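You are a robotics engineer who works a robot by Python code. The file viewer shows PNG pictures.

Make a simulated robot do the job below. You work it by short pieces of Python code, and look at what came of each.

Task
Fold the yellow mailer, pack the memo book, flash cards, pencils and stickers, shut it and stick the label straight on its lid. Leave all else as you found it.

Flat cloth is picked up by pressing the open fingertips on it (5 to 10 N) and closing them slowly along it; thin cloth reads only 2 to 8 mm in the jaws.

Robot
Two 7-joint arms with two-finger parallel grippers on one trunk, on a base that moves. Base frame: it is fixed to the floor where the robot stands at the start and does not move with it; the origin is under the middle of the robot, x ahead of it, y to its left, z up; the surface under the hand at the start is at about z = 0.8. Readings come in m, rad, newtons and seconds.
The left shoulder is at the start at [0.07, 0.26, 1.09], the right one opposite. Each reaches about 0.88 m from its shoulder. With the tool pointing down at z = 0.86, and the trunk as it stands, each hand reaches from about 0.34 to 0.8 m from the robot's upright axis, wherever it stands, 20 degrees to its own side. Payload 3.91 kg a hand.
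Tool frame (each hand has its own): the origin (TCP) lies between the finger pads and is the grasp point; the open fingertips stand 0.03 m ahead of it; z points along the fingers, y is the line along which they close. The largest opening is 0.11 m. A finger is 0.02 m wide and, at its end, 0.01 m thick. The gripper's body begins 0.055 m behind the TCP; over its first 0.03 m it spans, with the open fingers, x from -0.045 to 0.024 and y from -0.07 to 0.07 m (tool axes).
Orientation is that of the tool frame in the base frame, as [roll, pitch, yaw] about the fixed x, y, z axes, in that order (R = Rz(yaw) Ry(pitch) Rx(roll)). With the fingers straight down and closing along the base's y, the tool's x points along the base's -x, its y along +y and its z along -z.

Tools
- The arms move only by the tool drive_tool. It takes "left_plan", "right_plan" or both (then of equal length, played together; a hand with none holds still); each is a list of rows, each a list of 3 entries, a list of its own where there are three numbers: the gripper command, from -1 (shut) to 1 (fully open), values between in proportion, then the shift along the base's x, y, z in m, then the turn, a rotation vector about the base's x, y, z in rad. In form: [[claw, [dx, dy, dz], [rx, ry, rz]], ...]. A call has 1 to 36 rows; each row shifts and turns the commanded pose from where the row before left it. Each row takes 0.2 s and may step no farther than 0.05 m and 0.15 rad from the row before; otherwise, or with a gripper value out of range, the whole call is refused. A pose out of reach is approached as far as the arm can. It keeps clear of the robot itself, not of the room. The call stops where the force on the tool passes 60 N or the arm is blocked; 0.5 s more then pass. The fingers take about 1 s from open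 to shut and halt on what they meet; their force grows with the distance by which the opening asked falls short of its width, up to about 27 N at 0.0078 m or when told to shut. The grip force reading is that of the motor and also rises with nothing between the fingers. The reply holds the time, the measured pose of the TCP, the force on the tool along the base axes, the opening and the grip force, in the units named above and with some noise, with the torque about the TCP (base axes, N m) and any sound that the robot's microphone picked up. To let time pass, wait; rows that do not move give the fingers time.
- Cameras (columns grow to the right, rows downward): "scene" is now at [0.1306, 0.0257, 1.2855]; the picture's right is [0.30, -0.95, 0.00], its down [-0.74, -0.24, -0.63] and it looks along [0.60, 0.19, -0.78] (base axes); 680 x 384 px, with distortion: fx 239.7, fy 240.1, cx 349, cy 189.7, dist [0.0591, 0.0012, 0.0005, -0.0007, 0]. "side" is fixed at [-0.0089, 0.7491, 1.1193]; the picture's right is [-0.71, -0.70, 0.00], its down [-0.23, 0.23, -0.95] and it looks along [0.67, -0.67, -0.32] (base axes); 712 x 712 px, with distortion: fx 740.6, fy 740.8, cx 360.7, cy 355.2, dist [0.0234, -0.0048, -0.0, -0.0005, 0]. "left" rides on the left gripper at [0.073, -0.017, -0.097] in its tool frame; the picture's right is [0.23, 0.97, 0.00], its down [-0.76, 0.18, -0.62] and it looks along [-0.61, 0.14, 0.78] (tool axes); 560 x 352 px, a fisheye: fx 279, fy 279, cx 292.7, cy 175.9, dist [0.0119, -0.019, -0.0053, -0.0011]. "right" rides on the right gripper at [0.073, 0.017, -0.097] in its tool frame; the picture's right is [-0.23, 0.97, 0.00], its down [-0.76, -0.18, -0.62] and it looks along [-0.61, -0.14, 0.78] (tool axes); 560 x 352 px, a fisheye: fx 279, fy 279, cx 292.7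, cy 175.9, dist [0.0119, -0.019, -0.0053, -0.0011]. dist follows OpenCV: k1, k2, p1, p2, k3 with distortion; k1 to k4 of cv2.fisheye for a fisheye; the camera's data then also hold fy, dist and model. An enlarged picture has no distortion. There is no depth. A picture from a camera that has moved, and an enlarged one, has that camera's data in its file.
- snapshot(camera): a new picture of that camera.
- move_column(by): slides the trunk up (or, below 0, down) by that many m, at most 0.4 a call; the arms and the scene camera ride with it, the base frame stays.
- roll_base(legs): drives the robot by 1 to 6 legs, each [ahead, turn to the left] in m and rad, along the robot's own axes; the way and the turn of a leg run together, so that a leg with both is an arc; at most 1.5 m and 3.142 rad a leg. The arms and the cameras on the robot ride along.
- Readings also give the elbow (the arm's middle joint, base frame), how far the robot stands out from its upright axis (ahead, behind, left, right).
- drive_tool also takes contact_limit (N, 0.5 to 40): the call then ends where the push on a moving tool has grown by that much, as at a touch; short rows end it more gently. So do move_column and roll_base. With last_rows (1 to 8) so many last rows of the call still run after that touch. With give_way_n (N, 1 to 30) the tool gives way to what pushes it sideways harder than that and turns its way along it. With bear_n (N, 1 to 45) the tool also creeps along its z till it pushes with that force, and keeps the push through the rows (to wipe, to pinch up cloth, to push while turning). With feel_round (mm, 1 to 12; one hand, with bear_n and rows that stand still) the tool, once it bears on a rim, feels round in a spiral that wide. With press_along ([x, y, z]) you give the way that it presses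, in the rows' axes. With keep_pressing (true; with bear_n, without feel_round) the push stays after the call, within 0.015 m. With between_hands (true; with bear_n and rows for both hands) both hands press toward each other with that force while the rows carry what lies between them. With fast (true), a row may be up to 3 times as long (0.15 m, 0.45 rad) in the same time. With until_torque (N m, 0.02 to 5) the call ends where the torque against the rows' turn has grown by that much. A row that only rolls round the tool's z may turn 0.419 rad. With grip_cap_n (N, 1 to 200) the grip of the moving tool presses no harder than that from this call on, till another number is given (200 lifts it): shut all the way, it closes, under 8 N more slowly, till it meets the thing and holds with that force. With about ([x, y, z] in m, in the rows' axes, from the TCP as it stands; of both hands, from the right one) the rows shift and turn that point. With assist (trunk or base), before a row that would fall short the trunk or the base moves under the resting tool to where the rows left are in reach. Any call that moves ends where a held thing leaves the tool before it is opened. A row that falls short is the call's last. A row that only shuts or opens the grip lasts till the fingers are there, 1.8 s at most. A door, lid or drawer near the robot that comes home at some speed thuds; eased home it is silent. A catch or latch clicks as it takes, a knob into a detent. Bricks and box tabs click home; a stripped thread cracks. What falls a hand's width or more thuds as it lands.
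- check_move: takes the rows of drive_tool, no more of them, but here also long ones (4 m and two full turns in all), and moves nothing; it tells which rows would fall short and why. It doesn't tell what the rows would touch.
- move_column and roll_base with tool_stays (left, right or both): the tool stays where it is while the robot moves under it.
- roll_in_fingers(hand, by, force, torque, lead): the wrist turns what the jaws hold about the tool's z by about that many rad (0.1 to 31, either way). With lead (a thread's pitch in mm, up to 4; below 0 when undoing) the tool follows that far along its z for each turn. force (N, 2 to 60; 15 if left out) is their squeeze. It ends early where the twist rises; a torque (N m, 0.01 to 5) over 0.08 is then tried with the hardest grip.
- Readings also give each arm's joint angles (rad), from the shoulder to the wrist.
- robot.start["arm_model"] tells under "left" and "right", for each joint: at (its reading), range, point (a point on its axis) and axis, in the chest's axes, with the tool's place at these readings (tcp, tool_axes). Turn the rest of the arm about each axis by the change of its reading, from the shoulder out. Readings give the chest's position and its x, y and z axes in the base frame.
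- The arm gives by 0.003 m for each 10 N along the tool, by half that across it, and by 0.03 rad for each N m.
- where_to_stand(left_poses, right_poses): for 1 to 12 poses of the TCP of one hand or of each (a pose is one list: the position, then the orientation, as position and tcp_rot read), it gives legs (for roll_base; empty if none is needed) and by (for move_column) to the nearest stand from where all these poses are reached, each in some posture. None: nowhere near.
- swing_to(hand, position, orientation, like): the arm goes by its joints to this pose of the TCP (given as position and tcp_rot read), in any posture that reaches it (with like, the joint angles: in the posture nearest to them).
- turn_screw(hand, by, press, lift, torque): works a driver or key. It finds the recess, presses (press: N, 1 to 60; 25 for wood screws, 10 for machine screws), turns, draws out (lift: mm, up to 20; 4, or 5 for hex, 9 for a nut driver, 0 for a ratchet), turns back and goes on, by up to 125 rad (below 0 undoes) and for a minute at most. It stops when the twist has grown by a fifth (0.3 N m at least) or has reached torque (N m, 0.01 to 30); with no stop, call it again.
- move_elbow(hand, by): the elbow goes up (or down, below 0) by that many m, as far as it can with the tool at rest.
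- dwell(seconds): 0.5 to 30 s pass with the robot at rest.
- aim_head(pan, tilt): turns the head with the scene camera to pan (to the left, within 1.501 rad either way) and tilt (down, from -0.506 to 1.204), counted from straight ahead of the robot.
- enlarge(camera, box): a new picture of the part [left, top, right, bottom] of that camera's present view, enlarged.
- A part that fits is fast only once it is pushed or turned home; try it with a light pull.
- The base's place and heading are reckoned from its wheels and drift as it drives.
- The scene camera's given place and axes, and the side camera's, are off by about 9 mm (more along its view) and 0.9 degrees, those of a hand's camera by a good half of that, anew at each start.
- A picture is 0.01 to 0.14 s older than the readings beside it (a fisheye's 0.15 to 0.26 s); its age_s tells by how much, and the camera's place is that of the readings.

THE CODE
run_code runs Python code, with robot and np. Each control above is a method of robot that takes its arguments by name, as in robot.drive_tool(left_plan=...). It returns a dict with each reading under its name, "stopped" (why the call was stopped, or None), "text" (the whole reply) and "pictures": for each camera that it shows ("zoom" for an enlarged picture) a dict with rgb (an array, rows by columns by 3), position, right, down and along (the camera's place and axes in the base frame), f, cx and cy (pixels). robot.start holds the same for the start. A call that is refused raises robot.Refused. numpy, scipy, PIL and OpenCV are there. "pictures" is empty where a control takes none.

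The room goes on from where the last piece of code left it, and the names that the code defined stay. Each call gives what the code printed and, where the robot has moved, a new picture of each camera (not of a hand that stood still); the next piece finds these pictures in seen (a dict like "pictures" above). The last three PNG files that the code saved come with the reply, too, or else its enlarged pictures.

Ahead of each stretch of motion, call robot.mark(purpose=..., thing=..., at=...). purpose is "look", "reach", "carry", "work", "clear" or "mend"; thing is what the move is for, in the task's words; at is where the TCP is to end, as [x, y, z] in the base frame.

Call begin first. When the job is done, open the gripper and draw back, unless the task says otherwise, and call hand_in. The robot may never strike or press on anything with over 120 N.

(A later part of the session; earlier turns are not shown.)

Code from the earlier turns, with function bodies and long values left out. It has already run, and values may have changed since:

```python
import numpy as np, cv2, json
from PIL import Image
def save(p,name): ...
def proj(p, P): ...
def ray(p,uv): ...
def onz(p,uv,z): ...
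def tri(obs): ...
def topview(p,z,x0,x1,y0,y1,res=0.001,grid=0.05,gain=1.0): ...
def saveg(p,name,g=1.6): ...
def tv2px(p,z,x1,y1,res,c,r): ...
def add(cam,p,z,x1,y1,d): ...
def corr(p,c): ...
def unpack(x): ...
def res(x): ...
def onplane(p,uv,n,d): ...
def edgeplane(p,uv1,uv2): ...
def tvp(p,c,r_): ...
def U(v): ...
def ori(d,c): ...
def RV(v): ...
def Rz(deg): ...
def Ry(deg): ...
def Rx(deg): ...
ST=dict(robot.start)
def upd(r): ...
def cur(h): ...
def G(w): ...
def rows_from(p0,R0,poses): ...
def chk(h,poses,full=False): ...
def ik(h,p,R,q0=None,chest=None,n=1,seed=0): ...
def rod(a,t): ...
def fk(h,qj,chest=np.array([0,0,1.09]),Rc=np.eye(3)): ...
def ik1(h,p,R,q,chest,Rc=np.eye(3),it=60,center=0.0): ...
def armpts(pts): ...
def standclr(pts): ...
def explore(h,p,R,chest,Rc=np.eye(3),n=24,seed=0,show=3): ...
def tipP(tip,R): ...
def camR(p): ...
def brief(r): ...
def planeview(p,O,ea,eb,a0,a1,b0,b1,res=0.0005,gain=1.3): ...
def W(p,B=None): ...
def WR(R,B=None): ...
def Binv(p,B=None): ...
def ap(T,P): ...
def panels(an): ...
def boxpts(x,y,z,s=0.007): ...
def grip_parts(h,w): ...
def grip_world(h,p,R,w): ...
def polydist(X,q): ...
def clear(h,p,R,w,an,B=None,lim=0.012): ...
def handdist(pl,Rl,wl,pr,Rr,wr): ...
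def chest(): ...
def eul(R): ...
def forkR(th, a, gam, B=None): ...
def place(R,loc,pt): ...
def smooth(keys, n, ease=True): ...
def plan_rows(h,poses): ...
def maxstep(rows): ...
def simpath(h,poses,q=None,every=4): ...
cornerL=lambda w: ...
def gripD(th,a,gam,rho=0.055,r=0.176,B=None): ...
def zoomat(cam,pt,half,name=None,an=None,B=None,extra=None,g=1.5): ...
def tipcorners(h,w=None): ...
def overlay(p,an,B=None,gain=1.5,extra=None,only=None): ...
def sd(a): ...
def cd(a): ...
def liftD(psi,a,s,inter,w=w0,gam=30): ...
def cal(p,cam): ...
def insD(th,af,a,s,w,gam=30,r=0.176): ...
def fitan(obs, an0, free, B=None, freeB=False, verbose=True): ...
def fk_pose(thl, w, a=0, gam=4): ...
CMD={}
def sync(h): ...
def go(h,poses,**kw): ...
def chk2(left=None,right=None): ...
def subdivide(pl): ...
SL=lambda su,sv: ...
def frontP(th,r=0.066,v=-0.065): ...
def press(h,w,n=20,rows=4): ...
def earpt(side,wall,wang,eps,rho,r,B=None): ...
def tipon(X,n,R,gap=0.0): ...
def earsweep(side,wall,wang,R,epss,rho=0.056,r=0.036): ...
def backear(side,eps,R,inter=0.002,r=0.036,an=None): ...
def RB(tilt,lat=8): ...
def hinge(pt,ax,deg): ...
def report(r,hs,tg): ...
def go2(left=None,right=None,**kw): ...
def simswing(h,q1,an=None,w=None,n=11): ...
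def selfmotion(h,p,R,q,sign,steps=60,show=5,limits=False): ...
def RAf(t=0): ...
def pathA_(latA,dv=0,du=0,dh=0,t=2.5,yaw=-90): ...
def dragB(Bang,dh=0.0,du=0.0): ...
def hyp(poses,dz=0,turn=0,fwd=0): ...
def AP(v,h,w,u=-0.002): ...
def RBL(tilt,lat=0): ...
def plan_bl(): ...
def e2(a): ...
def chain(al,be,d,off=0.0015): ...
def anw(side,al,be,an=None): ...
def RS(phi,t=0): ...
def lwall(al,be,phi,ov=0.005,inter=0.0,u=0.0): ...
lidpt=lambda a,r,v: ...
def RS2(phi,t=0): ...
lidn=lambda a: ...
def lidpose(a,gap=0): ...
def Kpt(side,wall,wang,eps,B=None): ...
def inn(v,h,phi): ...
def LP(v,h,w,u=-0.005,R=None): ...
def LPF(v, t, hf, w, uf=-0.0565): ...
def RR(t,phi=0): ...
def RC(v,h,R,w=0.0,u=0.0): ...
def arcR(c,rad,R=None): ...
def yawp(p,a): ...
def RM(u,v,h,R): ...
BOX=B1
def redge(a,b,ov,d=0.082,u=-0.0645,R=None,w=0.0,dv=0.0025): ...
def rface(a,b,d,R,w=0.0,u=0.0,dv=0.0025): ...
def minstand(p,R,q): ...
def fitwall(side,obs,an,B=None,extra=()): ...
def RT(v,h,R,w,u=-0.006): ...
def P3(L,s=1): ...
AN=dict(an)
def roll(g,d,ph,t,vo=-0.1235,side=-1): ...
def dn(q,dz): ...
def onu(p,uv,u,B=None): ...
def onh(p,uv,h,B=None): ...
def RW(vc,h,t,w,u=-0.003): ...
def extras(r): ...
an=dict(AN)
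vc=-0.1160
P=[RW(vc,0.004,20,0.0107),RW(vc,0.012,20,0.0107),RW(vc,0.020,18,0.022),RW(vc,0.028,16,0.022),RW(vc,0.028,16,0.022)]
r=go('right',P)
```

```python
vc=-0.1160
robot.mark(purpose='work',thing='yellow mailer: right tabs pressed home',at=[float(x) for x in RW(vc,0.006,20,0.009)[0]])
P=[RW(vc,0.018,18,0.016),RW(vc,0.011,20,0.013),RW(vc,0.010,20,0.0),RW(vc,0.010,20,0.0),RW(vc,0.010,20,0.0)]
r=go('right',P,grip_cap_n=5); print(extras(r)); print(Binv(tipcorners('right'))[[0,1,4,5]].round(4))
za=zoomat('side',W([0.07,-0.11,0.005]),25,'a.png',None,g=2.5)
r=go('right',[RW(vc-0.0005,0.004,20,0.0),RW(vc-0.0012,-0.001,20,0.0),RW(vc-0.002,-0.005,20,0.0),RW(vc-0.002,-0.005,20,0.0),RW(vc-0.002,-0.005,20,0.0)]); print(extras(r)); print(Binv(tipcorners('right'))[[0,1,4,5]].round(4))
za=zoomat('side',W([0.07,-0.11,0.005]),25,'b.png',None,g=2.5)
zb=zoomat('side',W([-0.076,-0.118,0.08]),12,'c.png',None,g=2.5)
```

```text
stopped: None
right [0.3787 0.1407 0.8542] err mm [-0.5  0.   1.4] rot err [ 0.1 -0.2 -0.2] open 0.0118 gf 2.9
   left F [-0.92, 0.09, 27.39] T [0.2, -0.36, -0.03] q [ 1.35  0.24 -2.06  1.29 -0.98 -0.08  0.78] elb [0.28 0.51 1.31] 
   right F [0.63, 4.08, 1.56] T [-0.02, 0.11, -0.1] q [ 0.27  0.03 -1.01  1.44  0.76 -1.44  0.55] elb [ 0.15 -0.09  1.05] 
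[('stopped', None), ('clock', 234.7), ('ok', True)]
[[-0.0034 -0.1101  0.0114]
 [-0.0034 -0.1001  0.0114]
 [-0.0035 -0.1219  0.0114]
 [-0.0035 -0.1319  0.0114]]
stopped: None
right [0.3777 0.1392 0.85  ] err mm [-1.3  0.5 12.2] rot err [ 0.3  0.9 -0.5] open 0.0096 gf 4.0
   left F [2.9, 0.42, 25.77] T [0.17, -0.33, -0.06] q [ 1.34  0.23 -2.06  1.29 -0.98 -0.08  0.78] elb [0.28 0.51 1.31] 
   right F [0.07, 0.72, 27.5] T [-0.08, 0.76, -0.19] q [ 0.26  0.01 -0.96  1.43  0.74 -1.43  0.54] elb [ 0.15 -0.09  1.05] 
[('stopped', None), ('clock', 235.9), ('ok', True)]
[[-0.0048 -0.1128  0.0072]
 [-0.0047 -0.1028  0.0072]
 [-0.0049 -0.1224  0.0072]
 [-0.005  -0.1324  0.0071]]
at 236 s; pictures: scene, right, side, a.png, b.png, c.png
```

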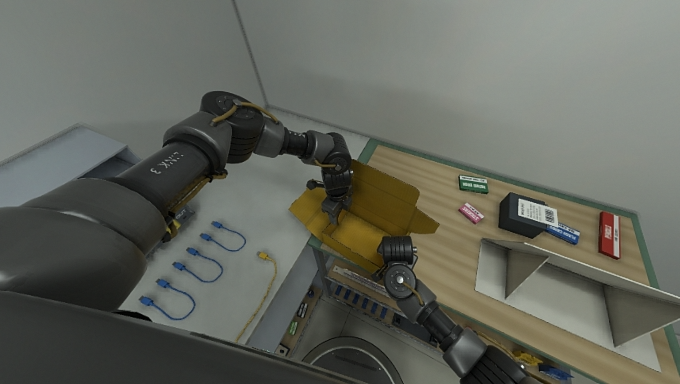

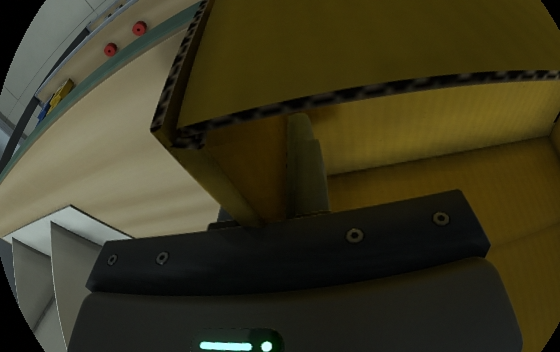

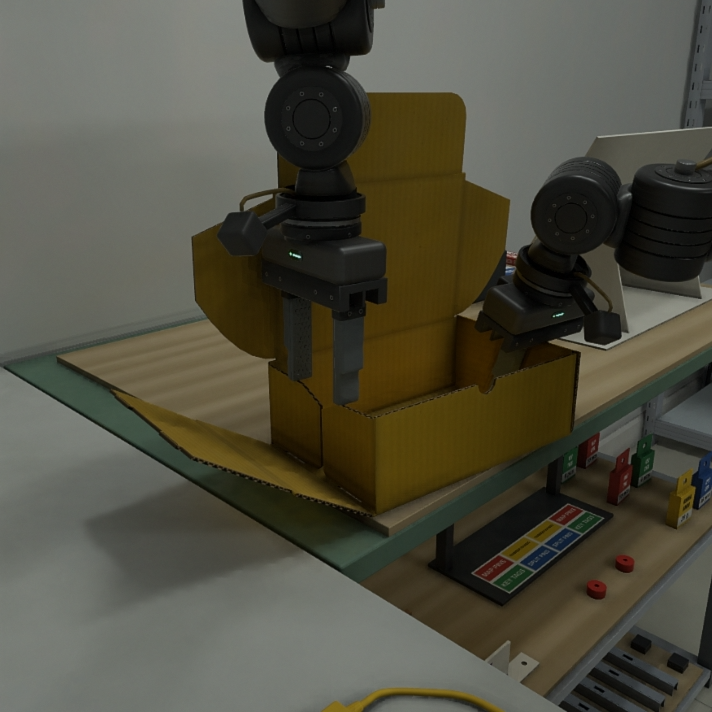

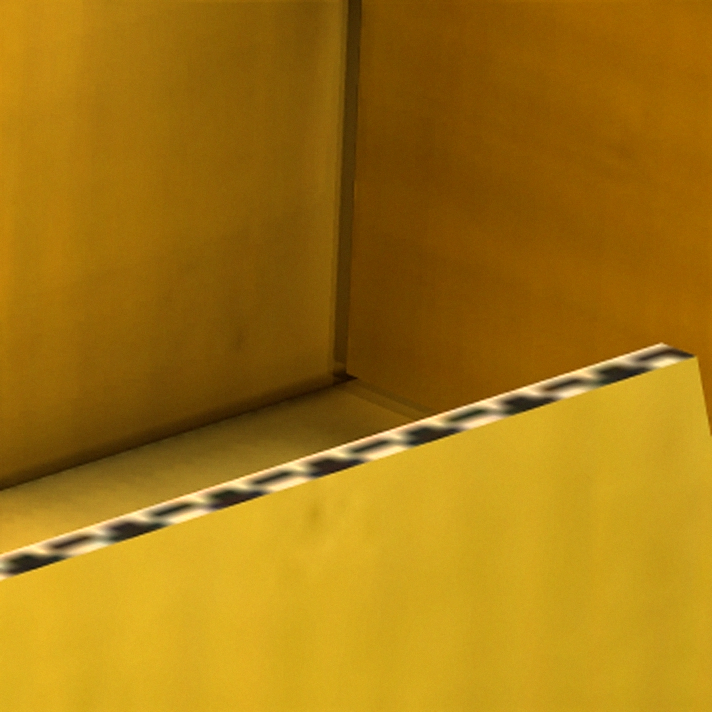

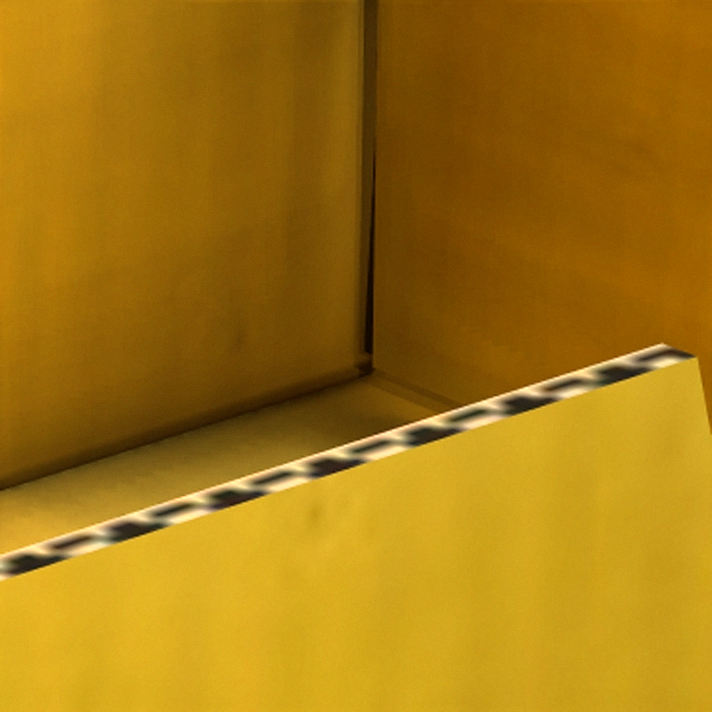

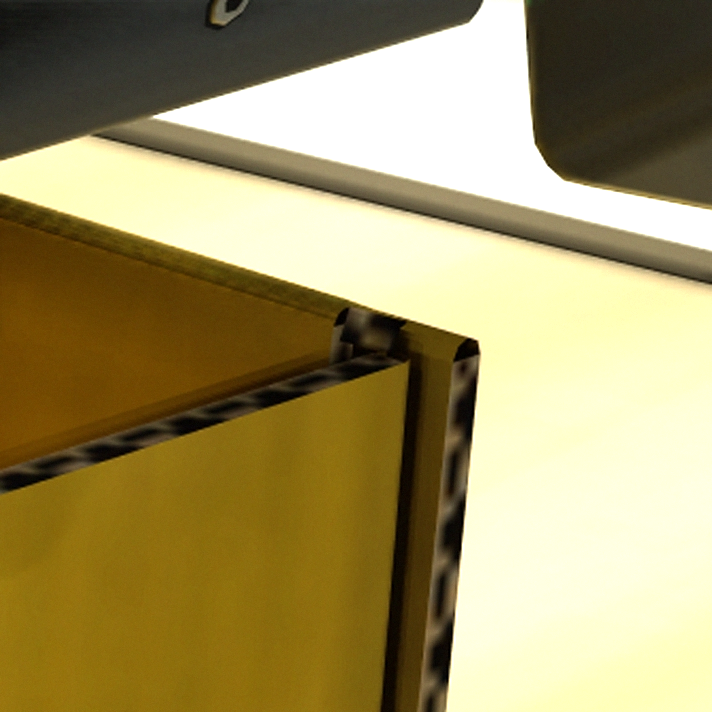

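```python
robot.mark(purpose='mend',thing='yellow mailer: front wall pulled in too far',at=[float(x) for x in cur('left')[0]])
pl,Rl_=cur('left'); CMD['left']=(pl.copy(),Rl_); uL=BOX['R'][:,0]; vL=BOX['R'][:,1]
PL=[(pl+[0,0,0.002],Rl_,0.056),(pl+[0,0,0.004],Rl_,0.056),(pl+[0,0,0.0045]-uL*0.001,Rl_,0.0605),(pl+[0,0,0.005]-uL*0.002,Rl_,0.0605),(pl+[0,0,0.005]-uL*0.002,Rl_,0.0605),(pl+[0,0,0.005]-uL*0.002,Rl_,0.0605)]
PR=[RW(vc-0.001,0.004,20,0.0),RW(vc-0.0005,0.012,20,0.0)]+[RW(vc-0.0005,0.012,20,0.0)]*4
r=go2(left=PL,right=PR); CMD['left']=None; print(extras(r))
print(Binv(tipcorners('left'))[[0,1,4,5]].round(4))
zd=zoomat('right',W([-0.076,-0.116,0.082]),40,'a.png',None,g=2.5)
zb=zoomat('side',W([-0.076,-0.118,0.08]),12,'b.png',None,g=2.5)
z1=zoomat('side',W([0.0,0.12,0.05]),110,'c.png',None,g=2.0)
```

```text
stopped: None
left [0.4167 0.3662 0.9171] err mm [ 1.9 -1.3 -5.4] rot err [0.3 0.3 0. ] open 0.0582 gf 0.0
right [0.3794 0.1399 0.8542] err mm [ 0.2 -0.3 -0.6] rot err [-0.2  0.1 -0.1] open 0.0097 gf 3.9
   left F [1.44, 0.21, 17.83] T [0.1, -0.31, -0.01] q [ 1.35  0.24 -2.06  1.3  -0.99 -0.09  0.79] elb [0.28 0.51 1.31] 
   right F [1.22, 5.67, -0.07] T [-0.04, 0.06, -0.02] q [ 0.28  0.04 -1.01  1.45  0.77 -1.45  0.55] elb [ 0.15 -0.1   1.05] 
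[('stopped', None), ('clock', 237.4), ("left joints allow a turn about the tool's z of", [4.014, -2.618]), ('ok', True)]
[[ 0.0354  0.1227  0.0763]
 [ 0.0454  0.1227  0.0765]
 [-0.0228  0.1226  0.0756]
 [-0.0328  0.1226  0.0755]]
at 237 s; pictures: scene, right, side, a.png, b.png, c.png
```

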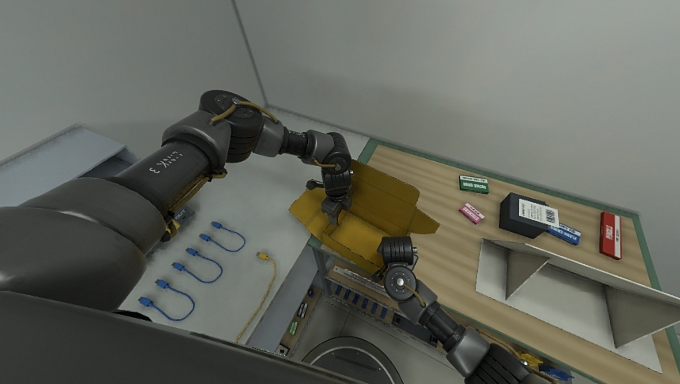

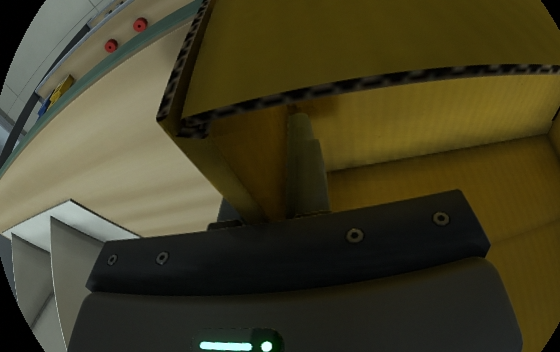

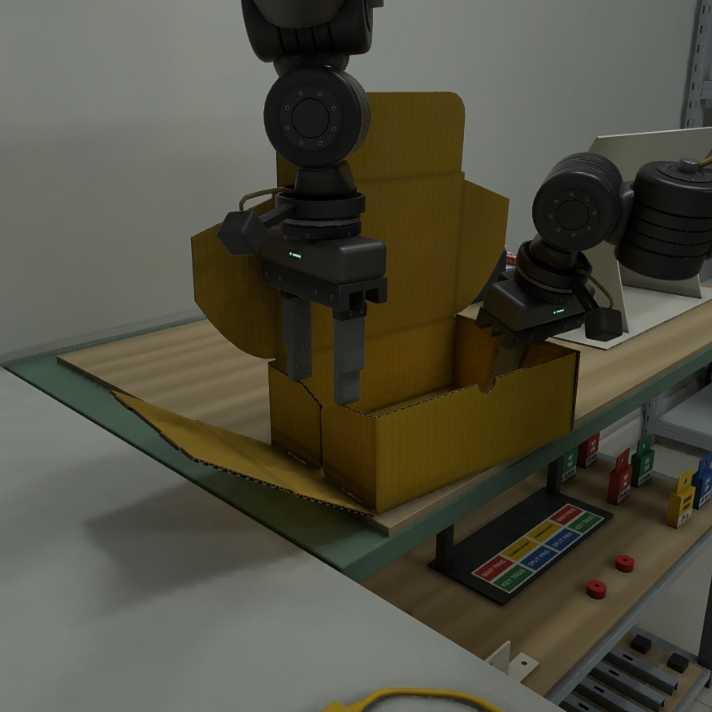

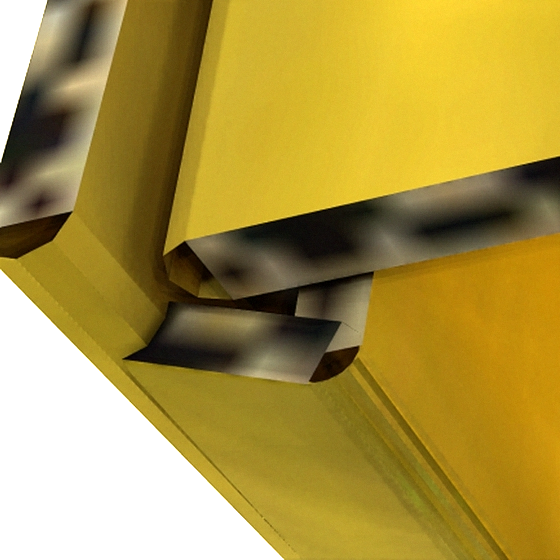

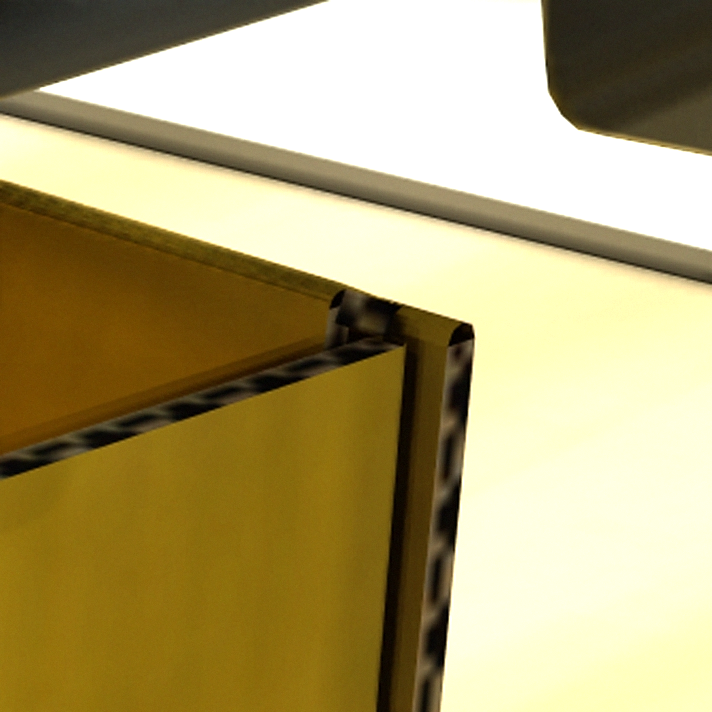

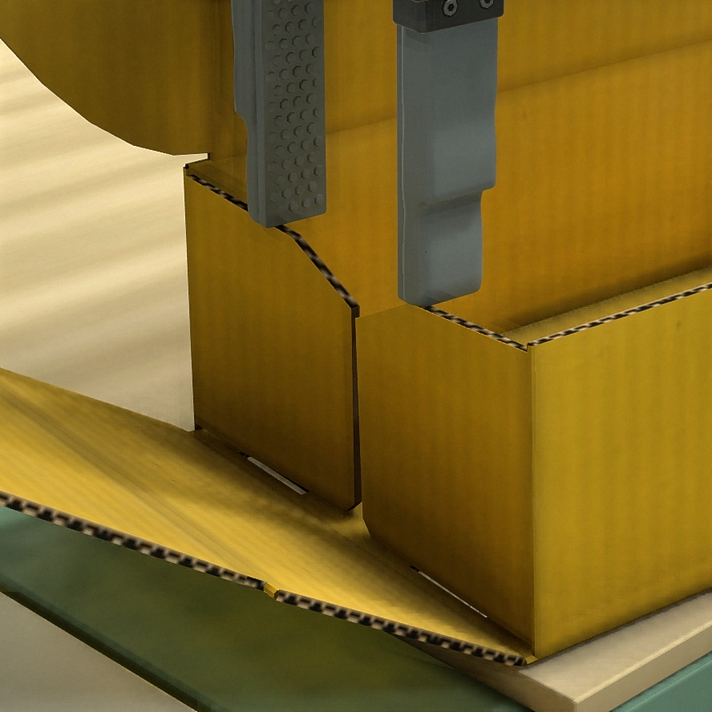

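```python
pl,Rl_=cur('left'); CMD['left']=(pl.copy(),Rl_)
PL=[(pl+[0,0,0.003],Rl_,0.0605),(pl+[0,0,0.005]-uL*0.001,Rl_,0.0605),(pl+[0,0,0.005]-uL*0.0025,Rl_,0.0605),(pl+[0,0,0.005]-uL*0.0025,Rl_,0.0605),(pl+[0,0,0.005]-uL*0.0025,Rl_,0.0605)]
PR=[RW(vc+0.0005,0.0095,20,0.0)]*5
r=go2(left=PL,right=PR); CMD['left']=None; print(extras(r))
print(Binv(tipcorners('left'))[[0,1,4,5]].round(4))
zd=zoomat('right',W([-0.076,-0.116,0.082]),40,'a.png',None,g=2.5)
zb=zoomat('side',W([-0.076,-0.118,0.08]),12,'b.png',None,g=2.5)
z1=zoomat('side',W([0.0,0.12,0.05]),110,'c.png',None,g=2.0)
```

```text
stopped: None
left [0.4126 0.3688 0.918 ] err mm [-1.6  2.3 -4.1] rot err [-0.1  0.3  0. ] open 0.0608 gf 1.4
right [0.3793 0.1391 0.8529] err mm [ 0.  -2.1  0.6] rot err [-0.   0.2  0.1] open 0.0097 gf 3.4
   left F [2.92, 0.35, 6.22] T [0.0, -0.33, -0.03] q [ 1.35  0.25 -2.06  1.32 -0.99 -0.09  0.8 ] elb [0.28 0.51 1.31] 
   right F [-0.09, -1.86, 1.81] T [0.09, -0.05, 0.05] q [ 0.27  0.04 -1.01  1.45  0.76 -1.44  0.55] elb [ 0.15 -0.1   1.05] 
[('stopped', None), ('clock', 238.5), ("left joints allow a turn about the tool's z of", [4.014, -2.443]), ('ok', True)]
[[ 0.0321  0.1247  0.0771]
 [ 0.0421  0.1247  0.0772]
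 [-0.0287  0.1246  0.0766]
 [-0.0387  0.1246  0.0766]]
at 239 s; pictures: scene, left, side, a.png, b.png, c.png
```

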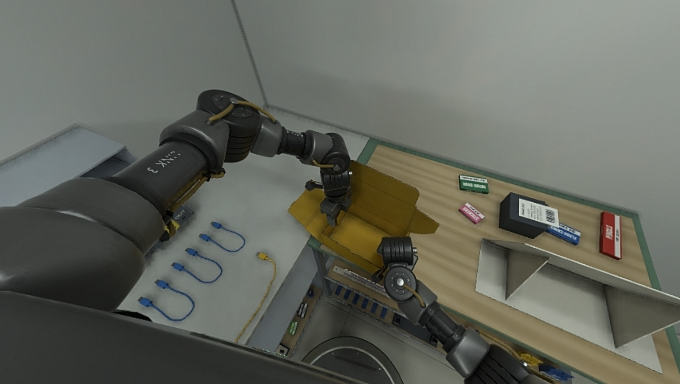

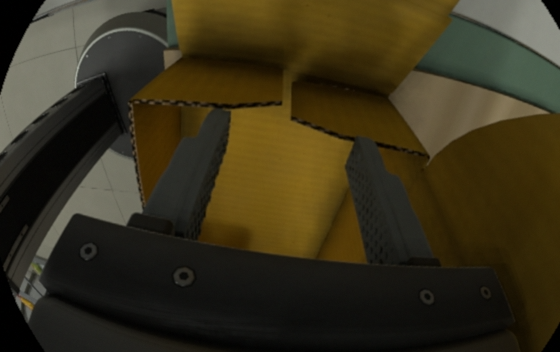

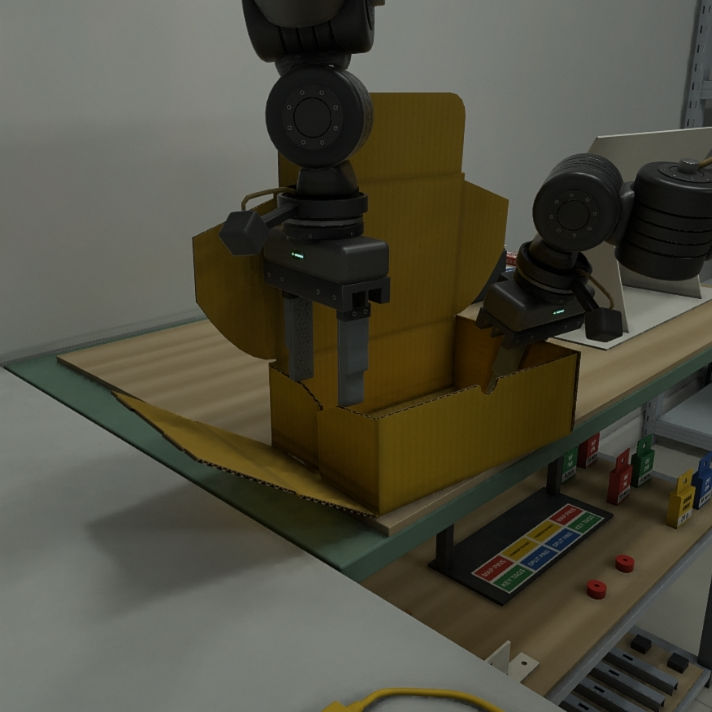

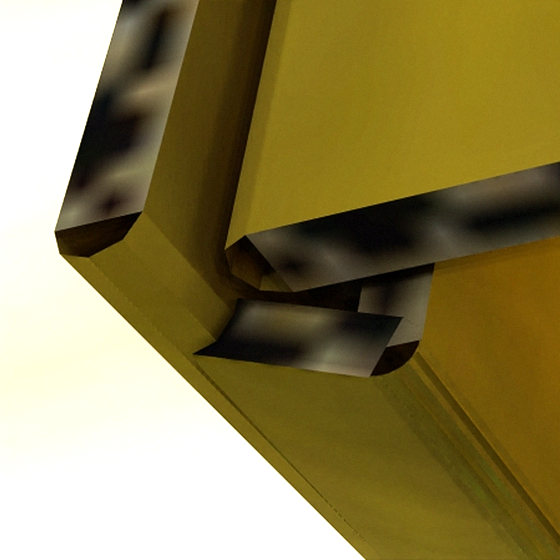

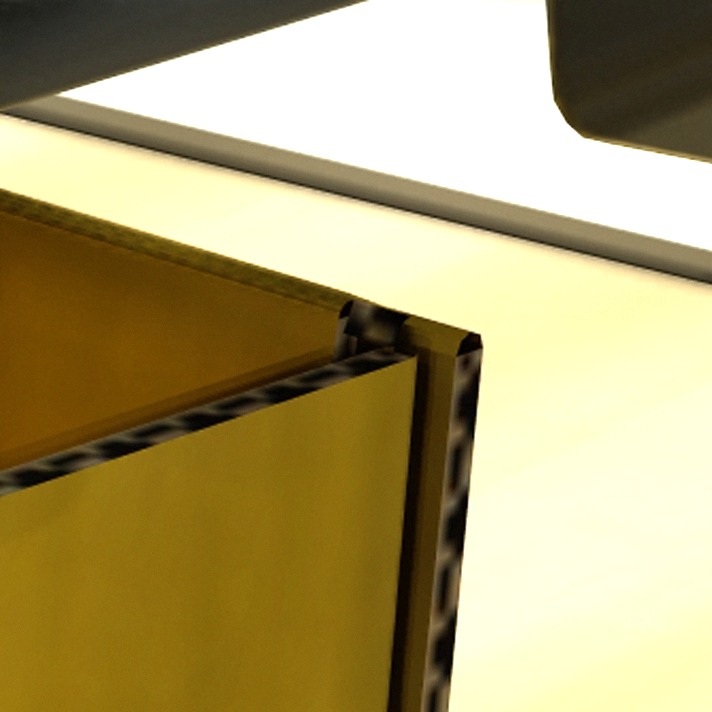

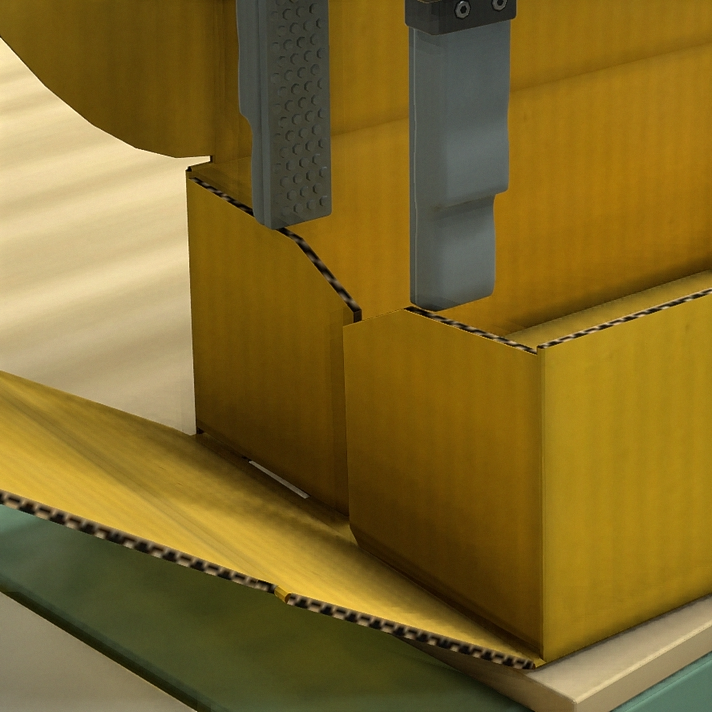

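```python
robot.mark(purpose='work',thing='yellow mailer: right tabs pressed home',at=[float(x) for x in RW(vc,0.006,20,0.009)[0]])
r=go('right',[RW(vc-0.0005,0.004,20,0.0),RW(vc-0.0012,-0.001,20,0.0),RW(vc-0.002,-0.005,20,0.0),RW(vc-0.002,-0.005,20,0.0),RW(vc-0.002,-0.005,20,0.0)]); print(extras(r)); print(Binv(tipcorners('right'))[[0,1,4,5]].round(4))
za=zoomat('side',W([0.07,-0.11,0.005]),25,'a.png',None,g=2.5)
zd=zoomat('right',W([-0.076,-0.116,0.082]),40,'b.png',None,g=2.5)
zb=zoomat('side',W([-0.076,-0.118,0.08]),12,'c.png',None,g=2.5)
```

```text
stopped: None
right [0.3784 0.1398 0.8485] err mm [-0.6  1.1 10.7] rot err [0.4 1.2 0.1] open 0.0096 gf 4.3
   left F [2.91, 0.72, 4.85] T [0.05, -0.34, 0.04] q [ 1.34  0.25 -2.06  1.32 -0.99 -0.09  0.79] elb [0.28 0.51 1.31] 
   right F [-1.94, -4.93, 30.6] T [0.03, 0.87, 0.02] q [ 0.25  0.01 -0.95  1.43  0.73 -1.43  0.53] elb [ 0.14 -0.09  1.05] 
[('stopped', None), ('clock', 239.7), ('ok', True)]
[[-0.0044 -0.112   0.0057]
 [-0.0044 -0.102   0.0057]
 [-0.0044 -0.1216  0.0057]
 [-0.0044 -0.1316  0.0056]]
at 240 s; pictures: scene, right, side, a.png, b.png, c.png
```

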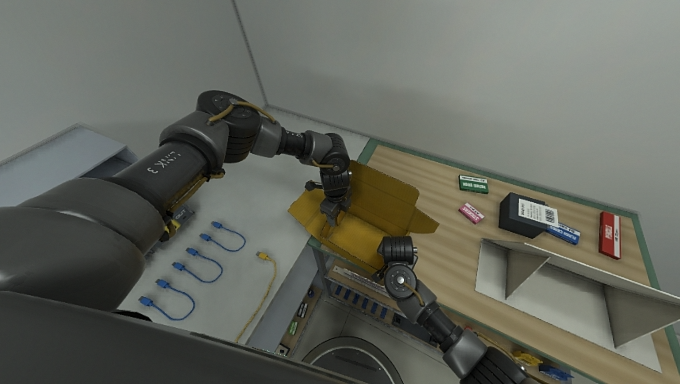

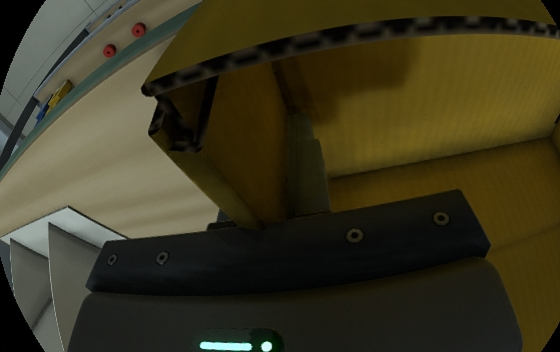

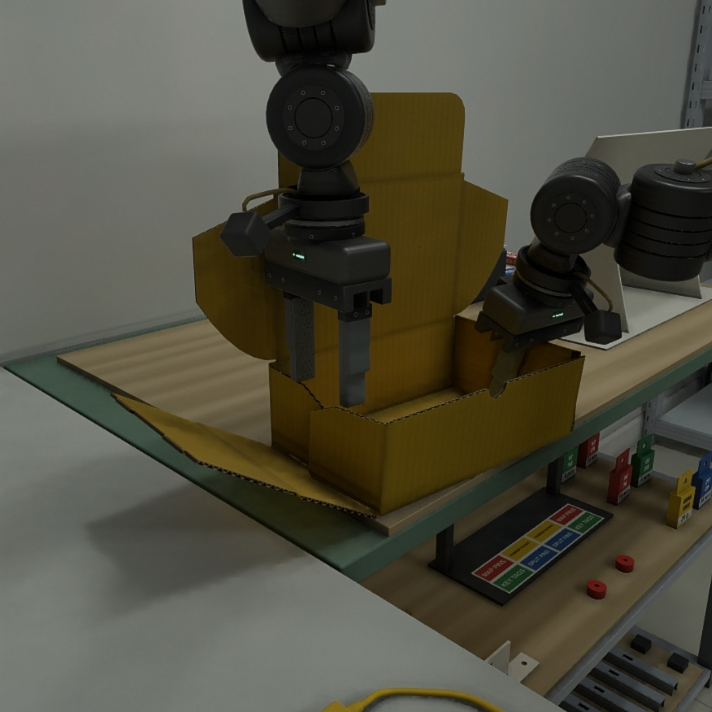

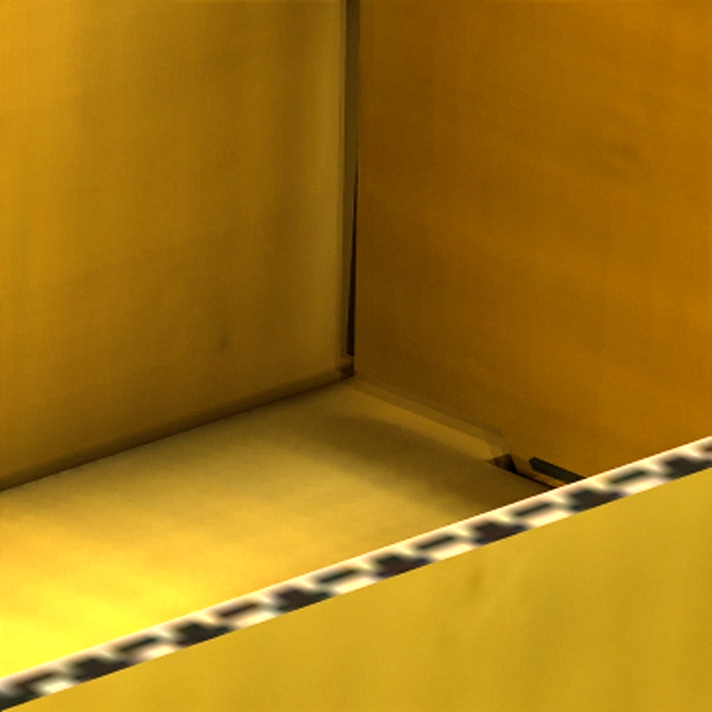

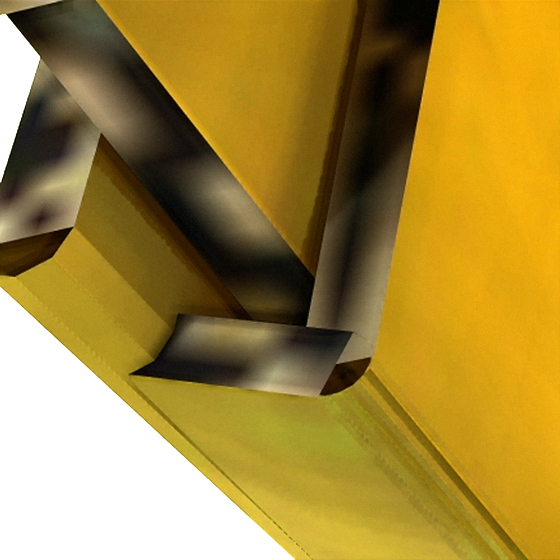

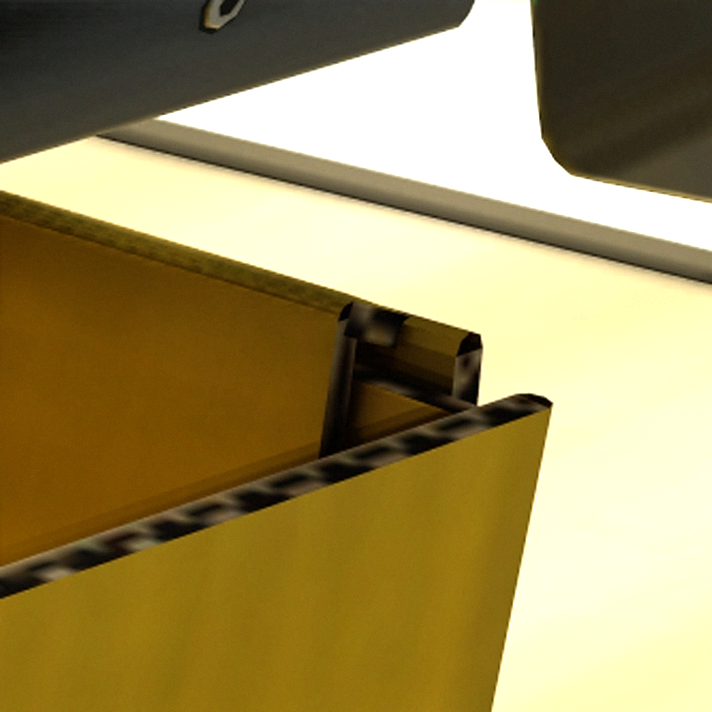

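```python
pl,Rl_=cur('left'); CMD['left']=(pl.copy(),Rl_)
RL0=RS(0,0)
PL=[(pl+[0,0,0.003],Rl_,0.0605),(pl+[0,0,0.010]+vL*0.002,Rl_,0.066),LP(0.124,0.0905,0.074,0.0,RL0),LP(0.127,0.0905,0.074,0.0,RL0),LP(0.127,0.0905,0.074,0.0,RL0)]
PR=[RW(vc-0.001,0.003,20,0.0),RW(vc,0.009,20,0.014),RW(vc,0.016,18,0.014),RW(vc,0.024,15,0.014),RW(vc,0.026,14,0.014)]
robot.mark(purpose='mend',thing='yellow mailer: front wall leaned out',at=[float(x) for x in PL[-1][0]])
r=go2(left=PL,right=PR,grip_cap_n=200); print(extras(r))
print(Binv(tipcorners('left'))[[0,1,4,5]].round(4)); print(Binv(tipcorners('right'))[[0,1,4,5]].round(4))
an=dict(AN); an.update({'F':83,'B':84,'eFL':80,'eBL':82,'oR':90,'sR':68,'iR':110})
zl=zoomat('left',W([0.0,0.12,0.06]),170,'a.png',an,extra=tipcorners('left'))
zs=zoomat('side',W([0.0,0.02,0.05]),190,'b.png',an)
zr=zoomat('right',W([-0.03,-0.11,0.04]),130,'c.png',None,g=2.0)
```

```text
stopped: None
left [0.4101 0.3821 0.9282] err mm [-2.5  0.7 -3.5] rot err [-0.1  0.3 -0.2] open 0.0744 gf 0.0
right [0.3822 0.1399 0.8701] err mm [-0.3 -0.4  1.4] rot err [-0.2 -0.1 -0.2] open 0.014 gf 0.5
   left F [0.0, -0.1, -0.4] T [0.02, -0.02, 0.02] q [ 1.37  0.28 -2.05  1.35 -1.01 -0.07  0.78] elb [0.28 0.53 1.32] 
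   right F [0.1, 0.2, -0.5] T [-0.01, 0.0, 0.01] q [ 0.28  0.01 -0.92  1.49  0.73 -1.56  0.49] elb [ 0.15 -0.09  1.05] 
[('stopped', None), ('clock', 242.0), ("left joints allow a turn about the tool's z of", [4.014, -2.443]), ('ok', True)]
[[ 0.0345  0.1372  0.0868]
 [ 0.0445  0.1372  0.0867]
 [-0.0399  0.1374  0.0872]
 [-0.0499  0.1374  0.0872]]
[[-0.0032 -0.1095  0.0273]
 [-0.0031 -0.0995  0.0273]
 [-0.0032 -0.1235  0.0274]
 [-0.0033 -0.1335  0.0274]]
at 242 s; pictures: scene, right, left, side, a.png, b.png, c.png
```

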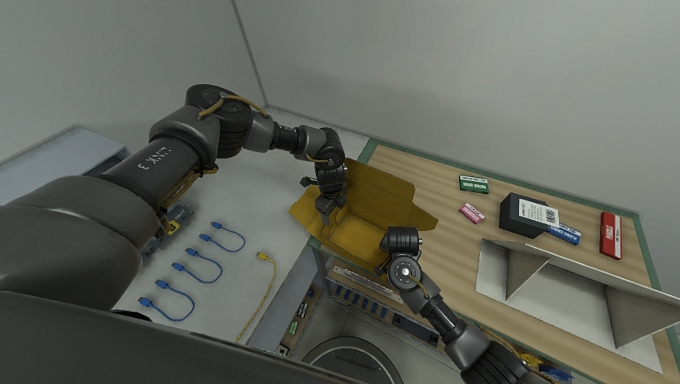

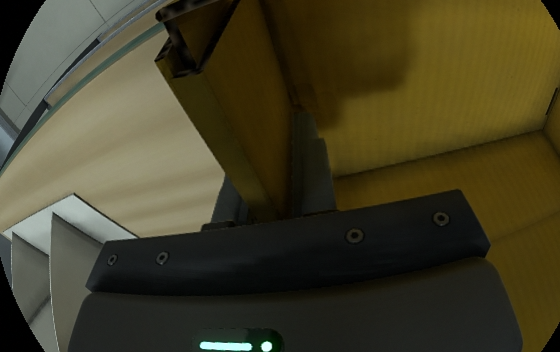

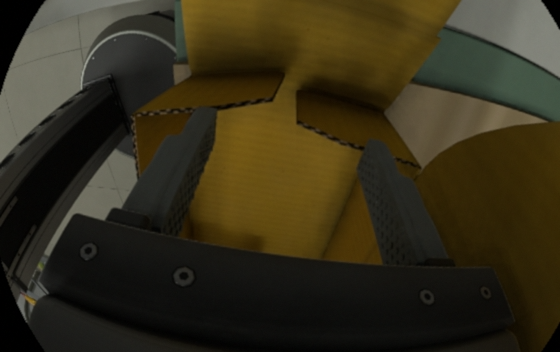

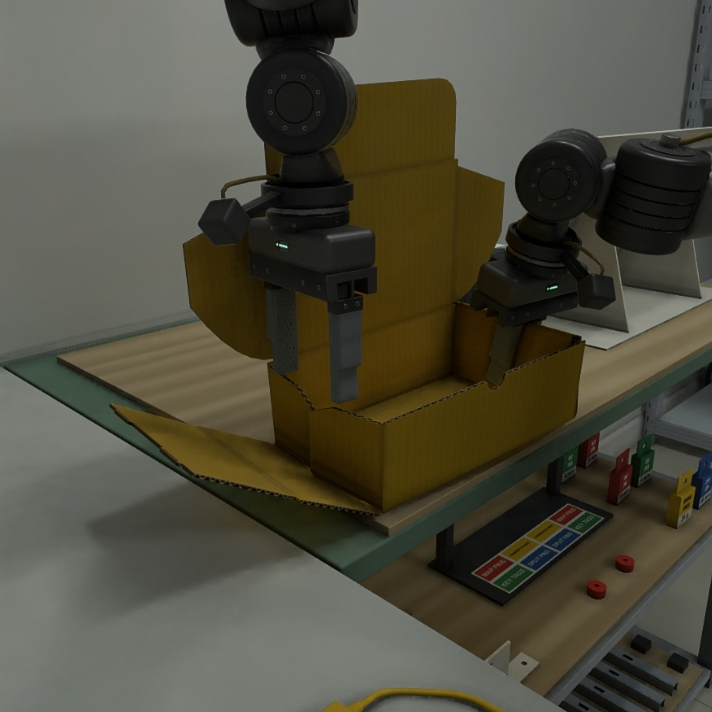

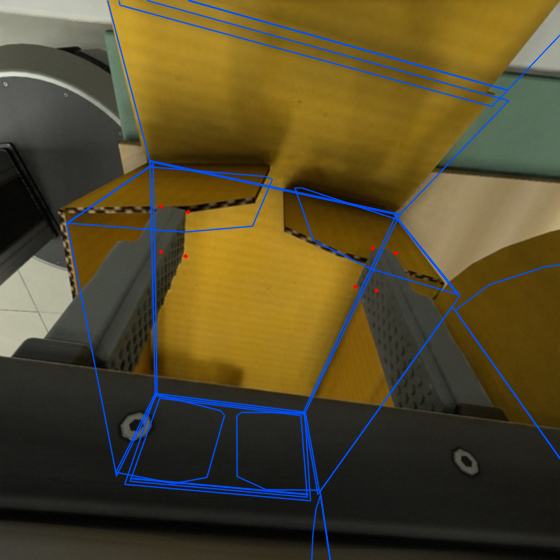

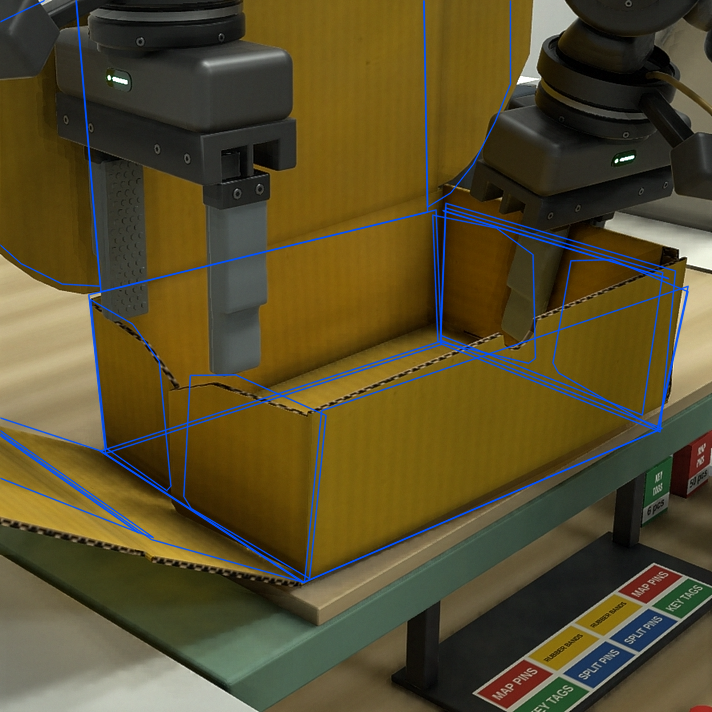

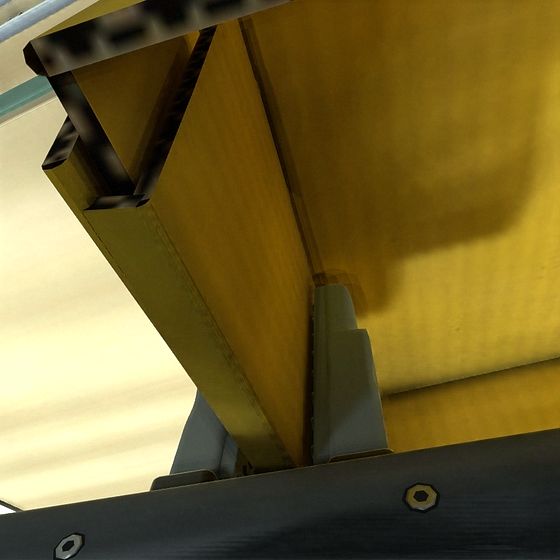

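```python
import time, inspect
z1=zoomat('scene',W([0,-0.116,0.04]),60,'a.png')
z2=zoomat('side',W([0,0,0.04]),200,'b.png')
p=robot.snapshot(camera='right')['pictures']['right']; saveg(p,'c.png',1.5)
```

```text
at 242 s; pictures: a.png, b.png, c.png
```

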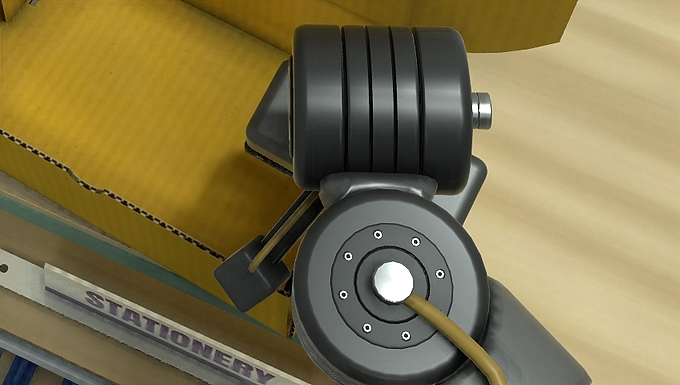

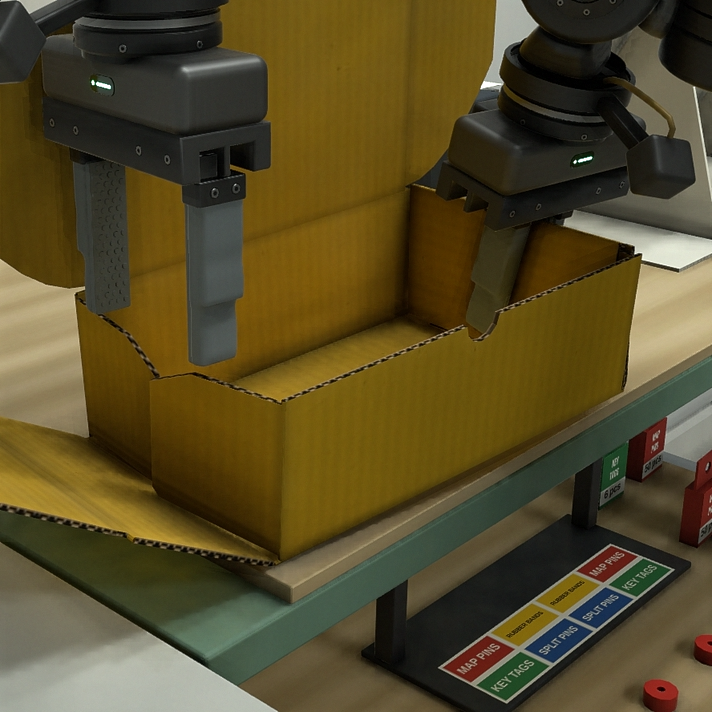

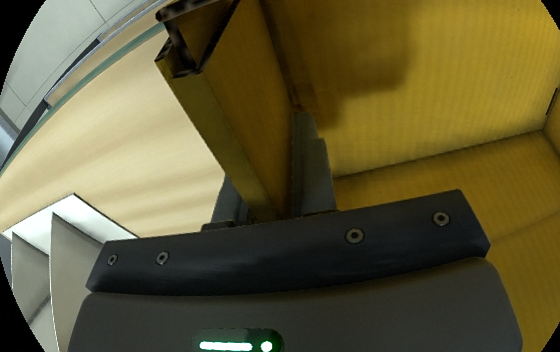

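```python
z=robot.enlarge(camera='right',box=[140,0,340,125])['pictures']['zoom']; saveg(z,'a.png',2.0)
z=robot.enlarge(camera='side',box=[470,270,640,440])['pictures']['zoom']; saveg(z,'b.png',2.0)
p=robot.snapshot(camera='side')['pictures']['side']; saveg(p,'c.png',1.5)
```

```text
at 242 s; pictures: a.png, b.png, c.png
```

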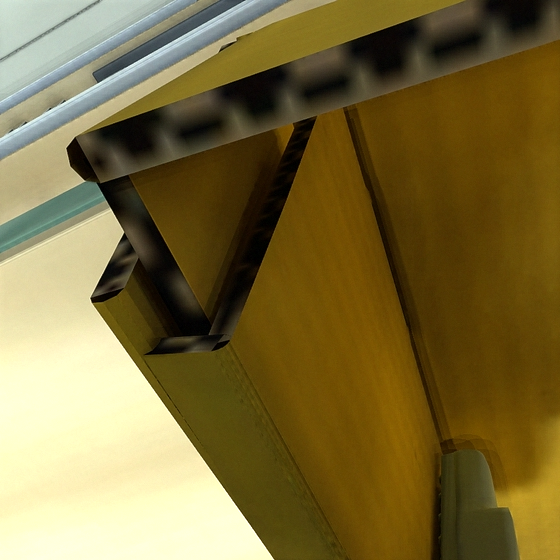

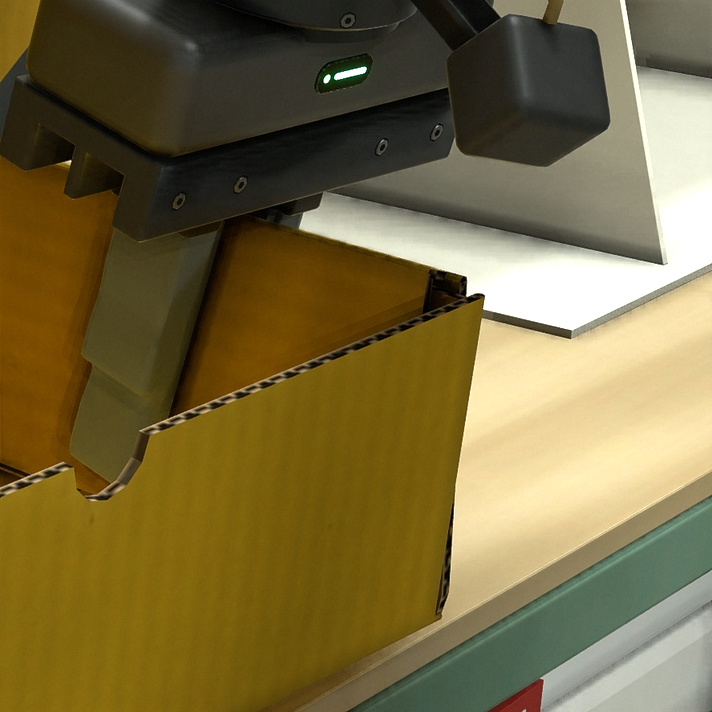

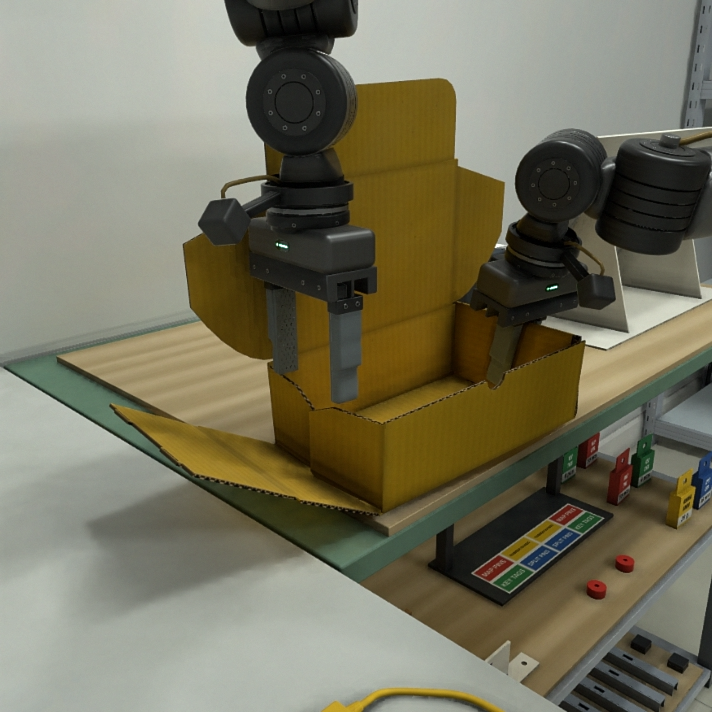

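```python
def avgzoom(cam,box,n=6):
    zs=[robot.enlarge(camera=cam,box=box)['pictures']['zoom'] for _ in range(n)]
    z=dict(zs[0]); z['rgb']=np.mean([a['rgb'].astype(float) for a in zs],axis=0); return z
z=avgzoom('right',[250,20,330,100]); 
def savegam(z,name,g=2.0,gam=0.7): Image.fromarray((np.clip(z['rgb']*g/255,0,1)**gam*255).astype(np.uint8)).save(name)
savegam(z,'a.png',2.0)
z2=avgzoom('right',[150,0,240,90]); savegam(z2,'b.png',1.6)
z3=avgzoom('right',[480,50,560,150]); savegam(z3,'c.png',1.6)
print(ST['clock'])
```

```text
242.0
at 242 s; pictures: a.png, b.png, c.png
```

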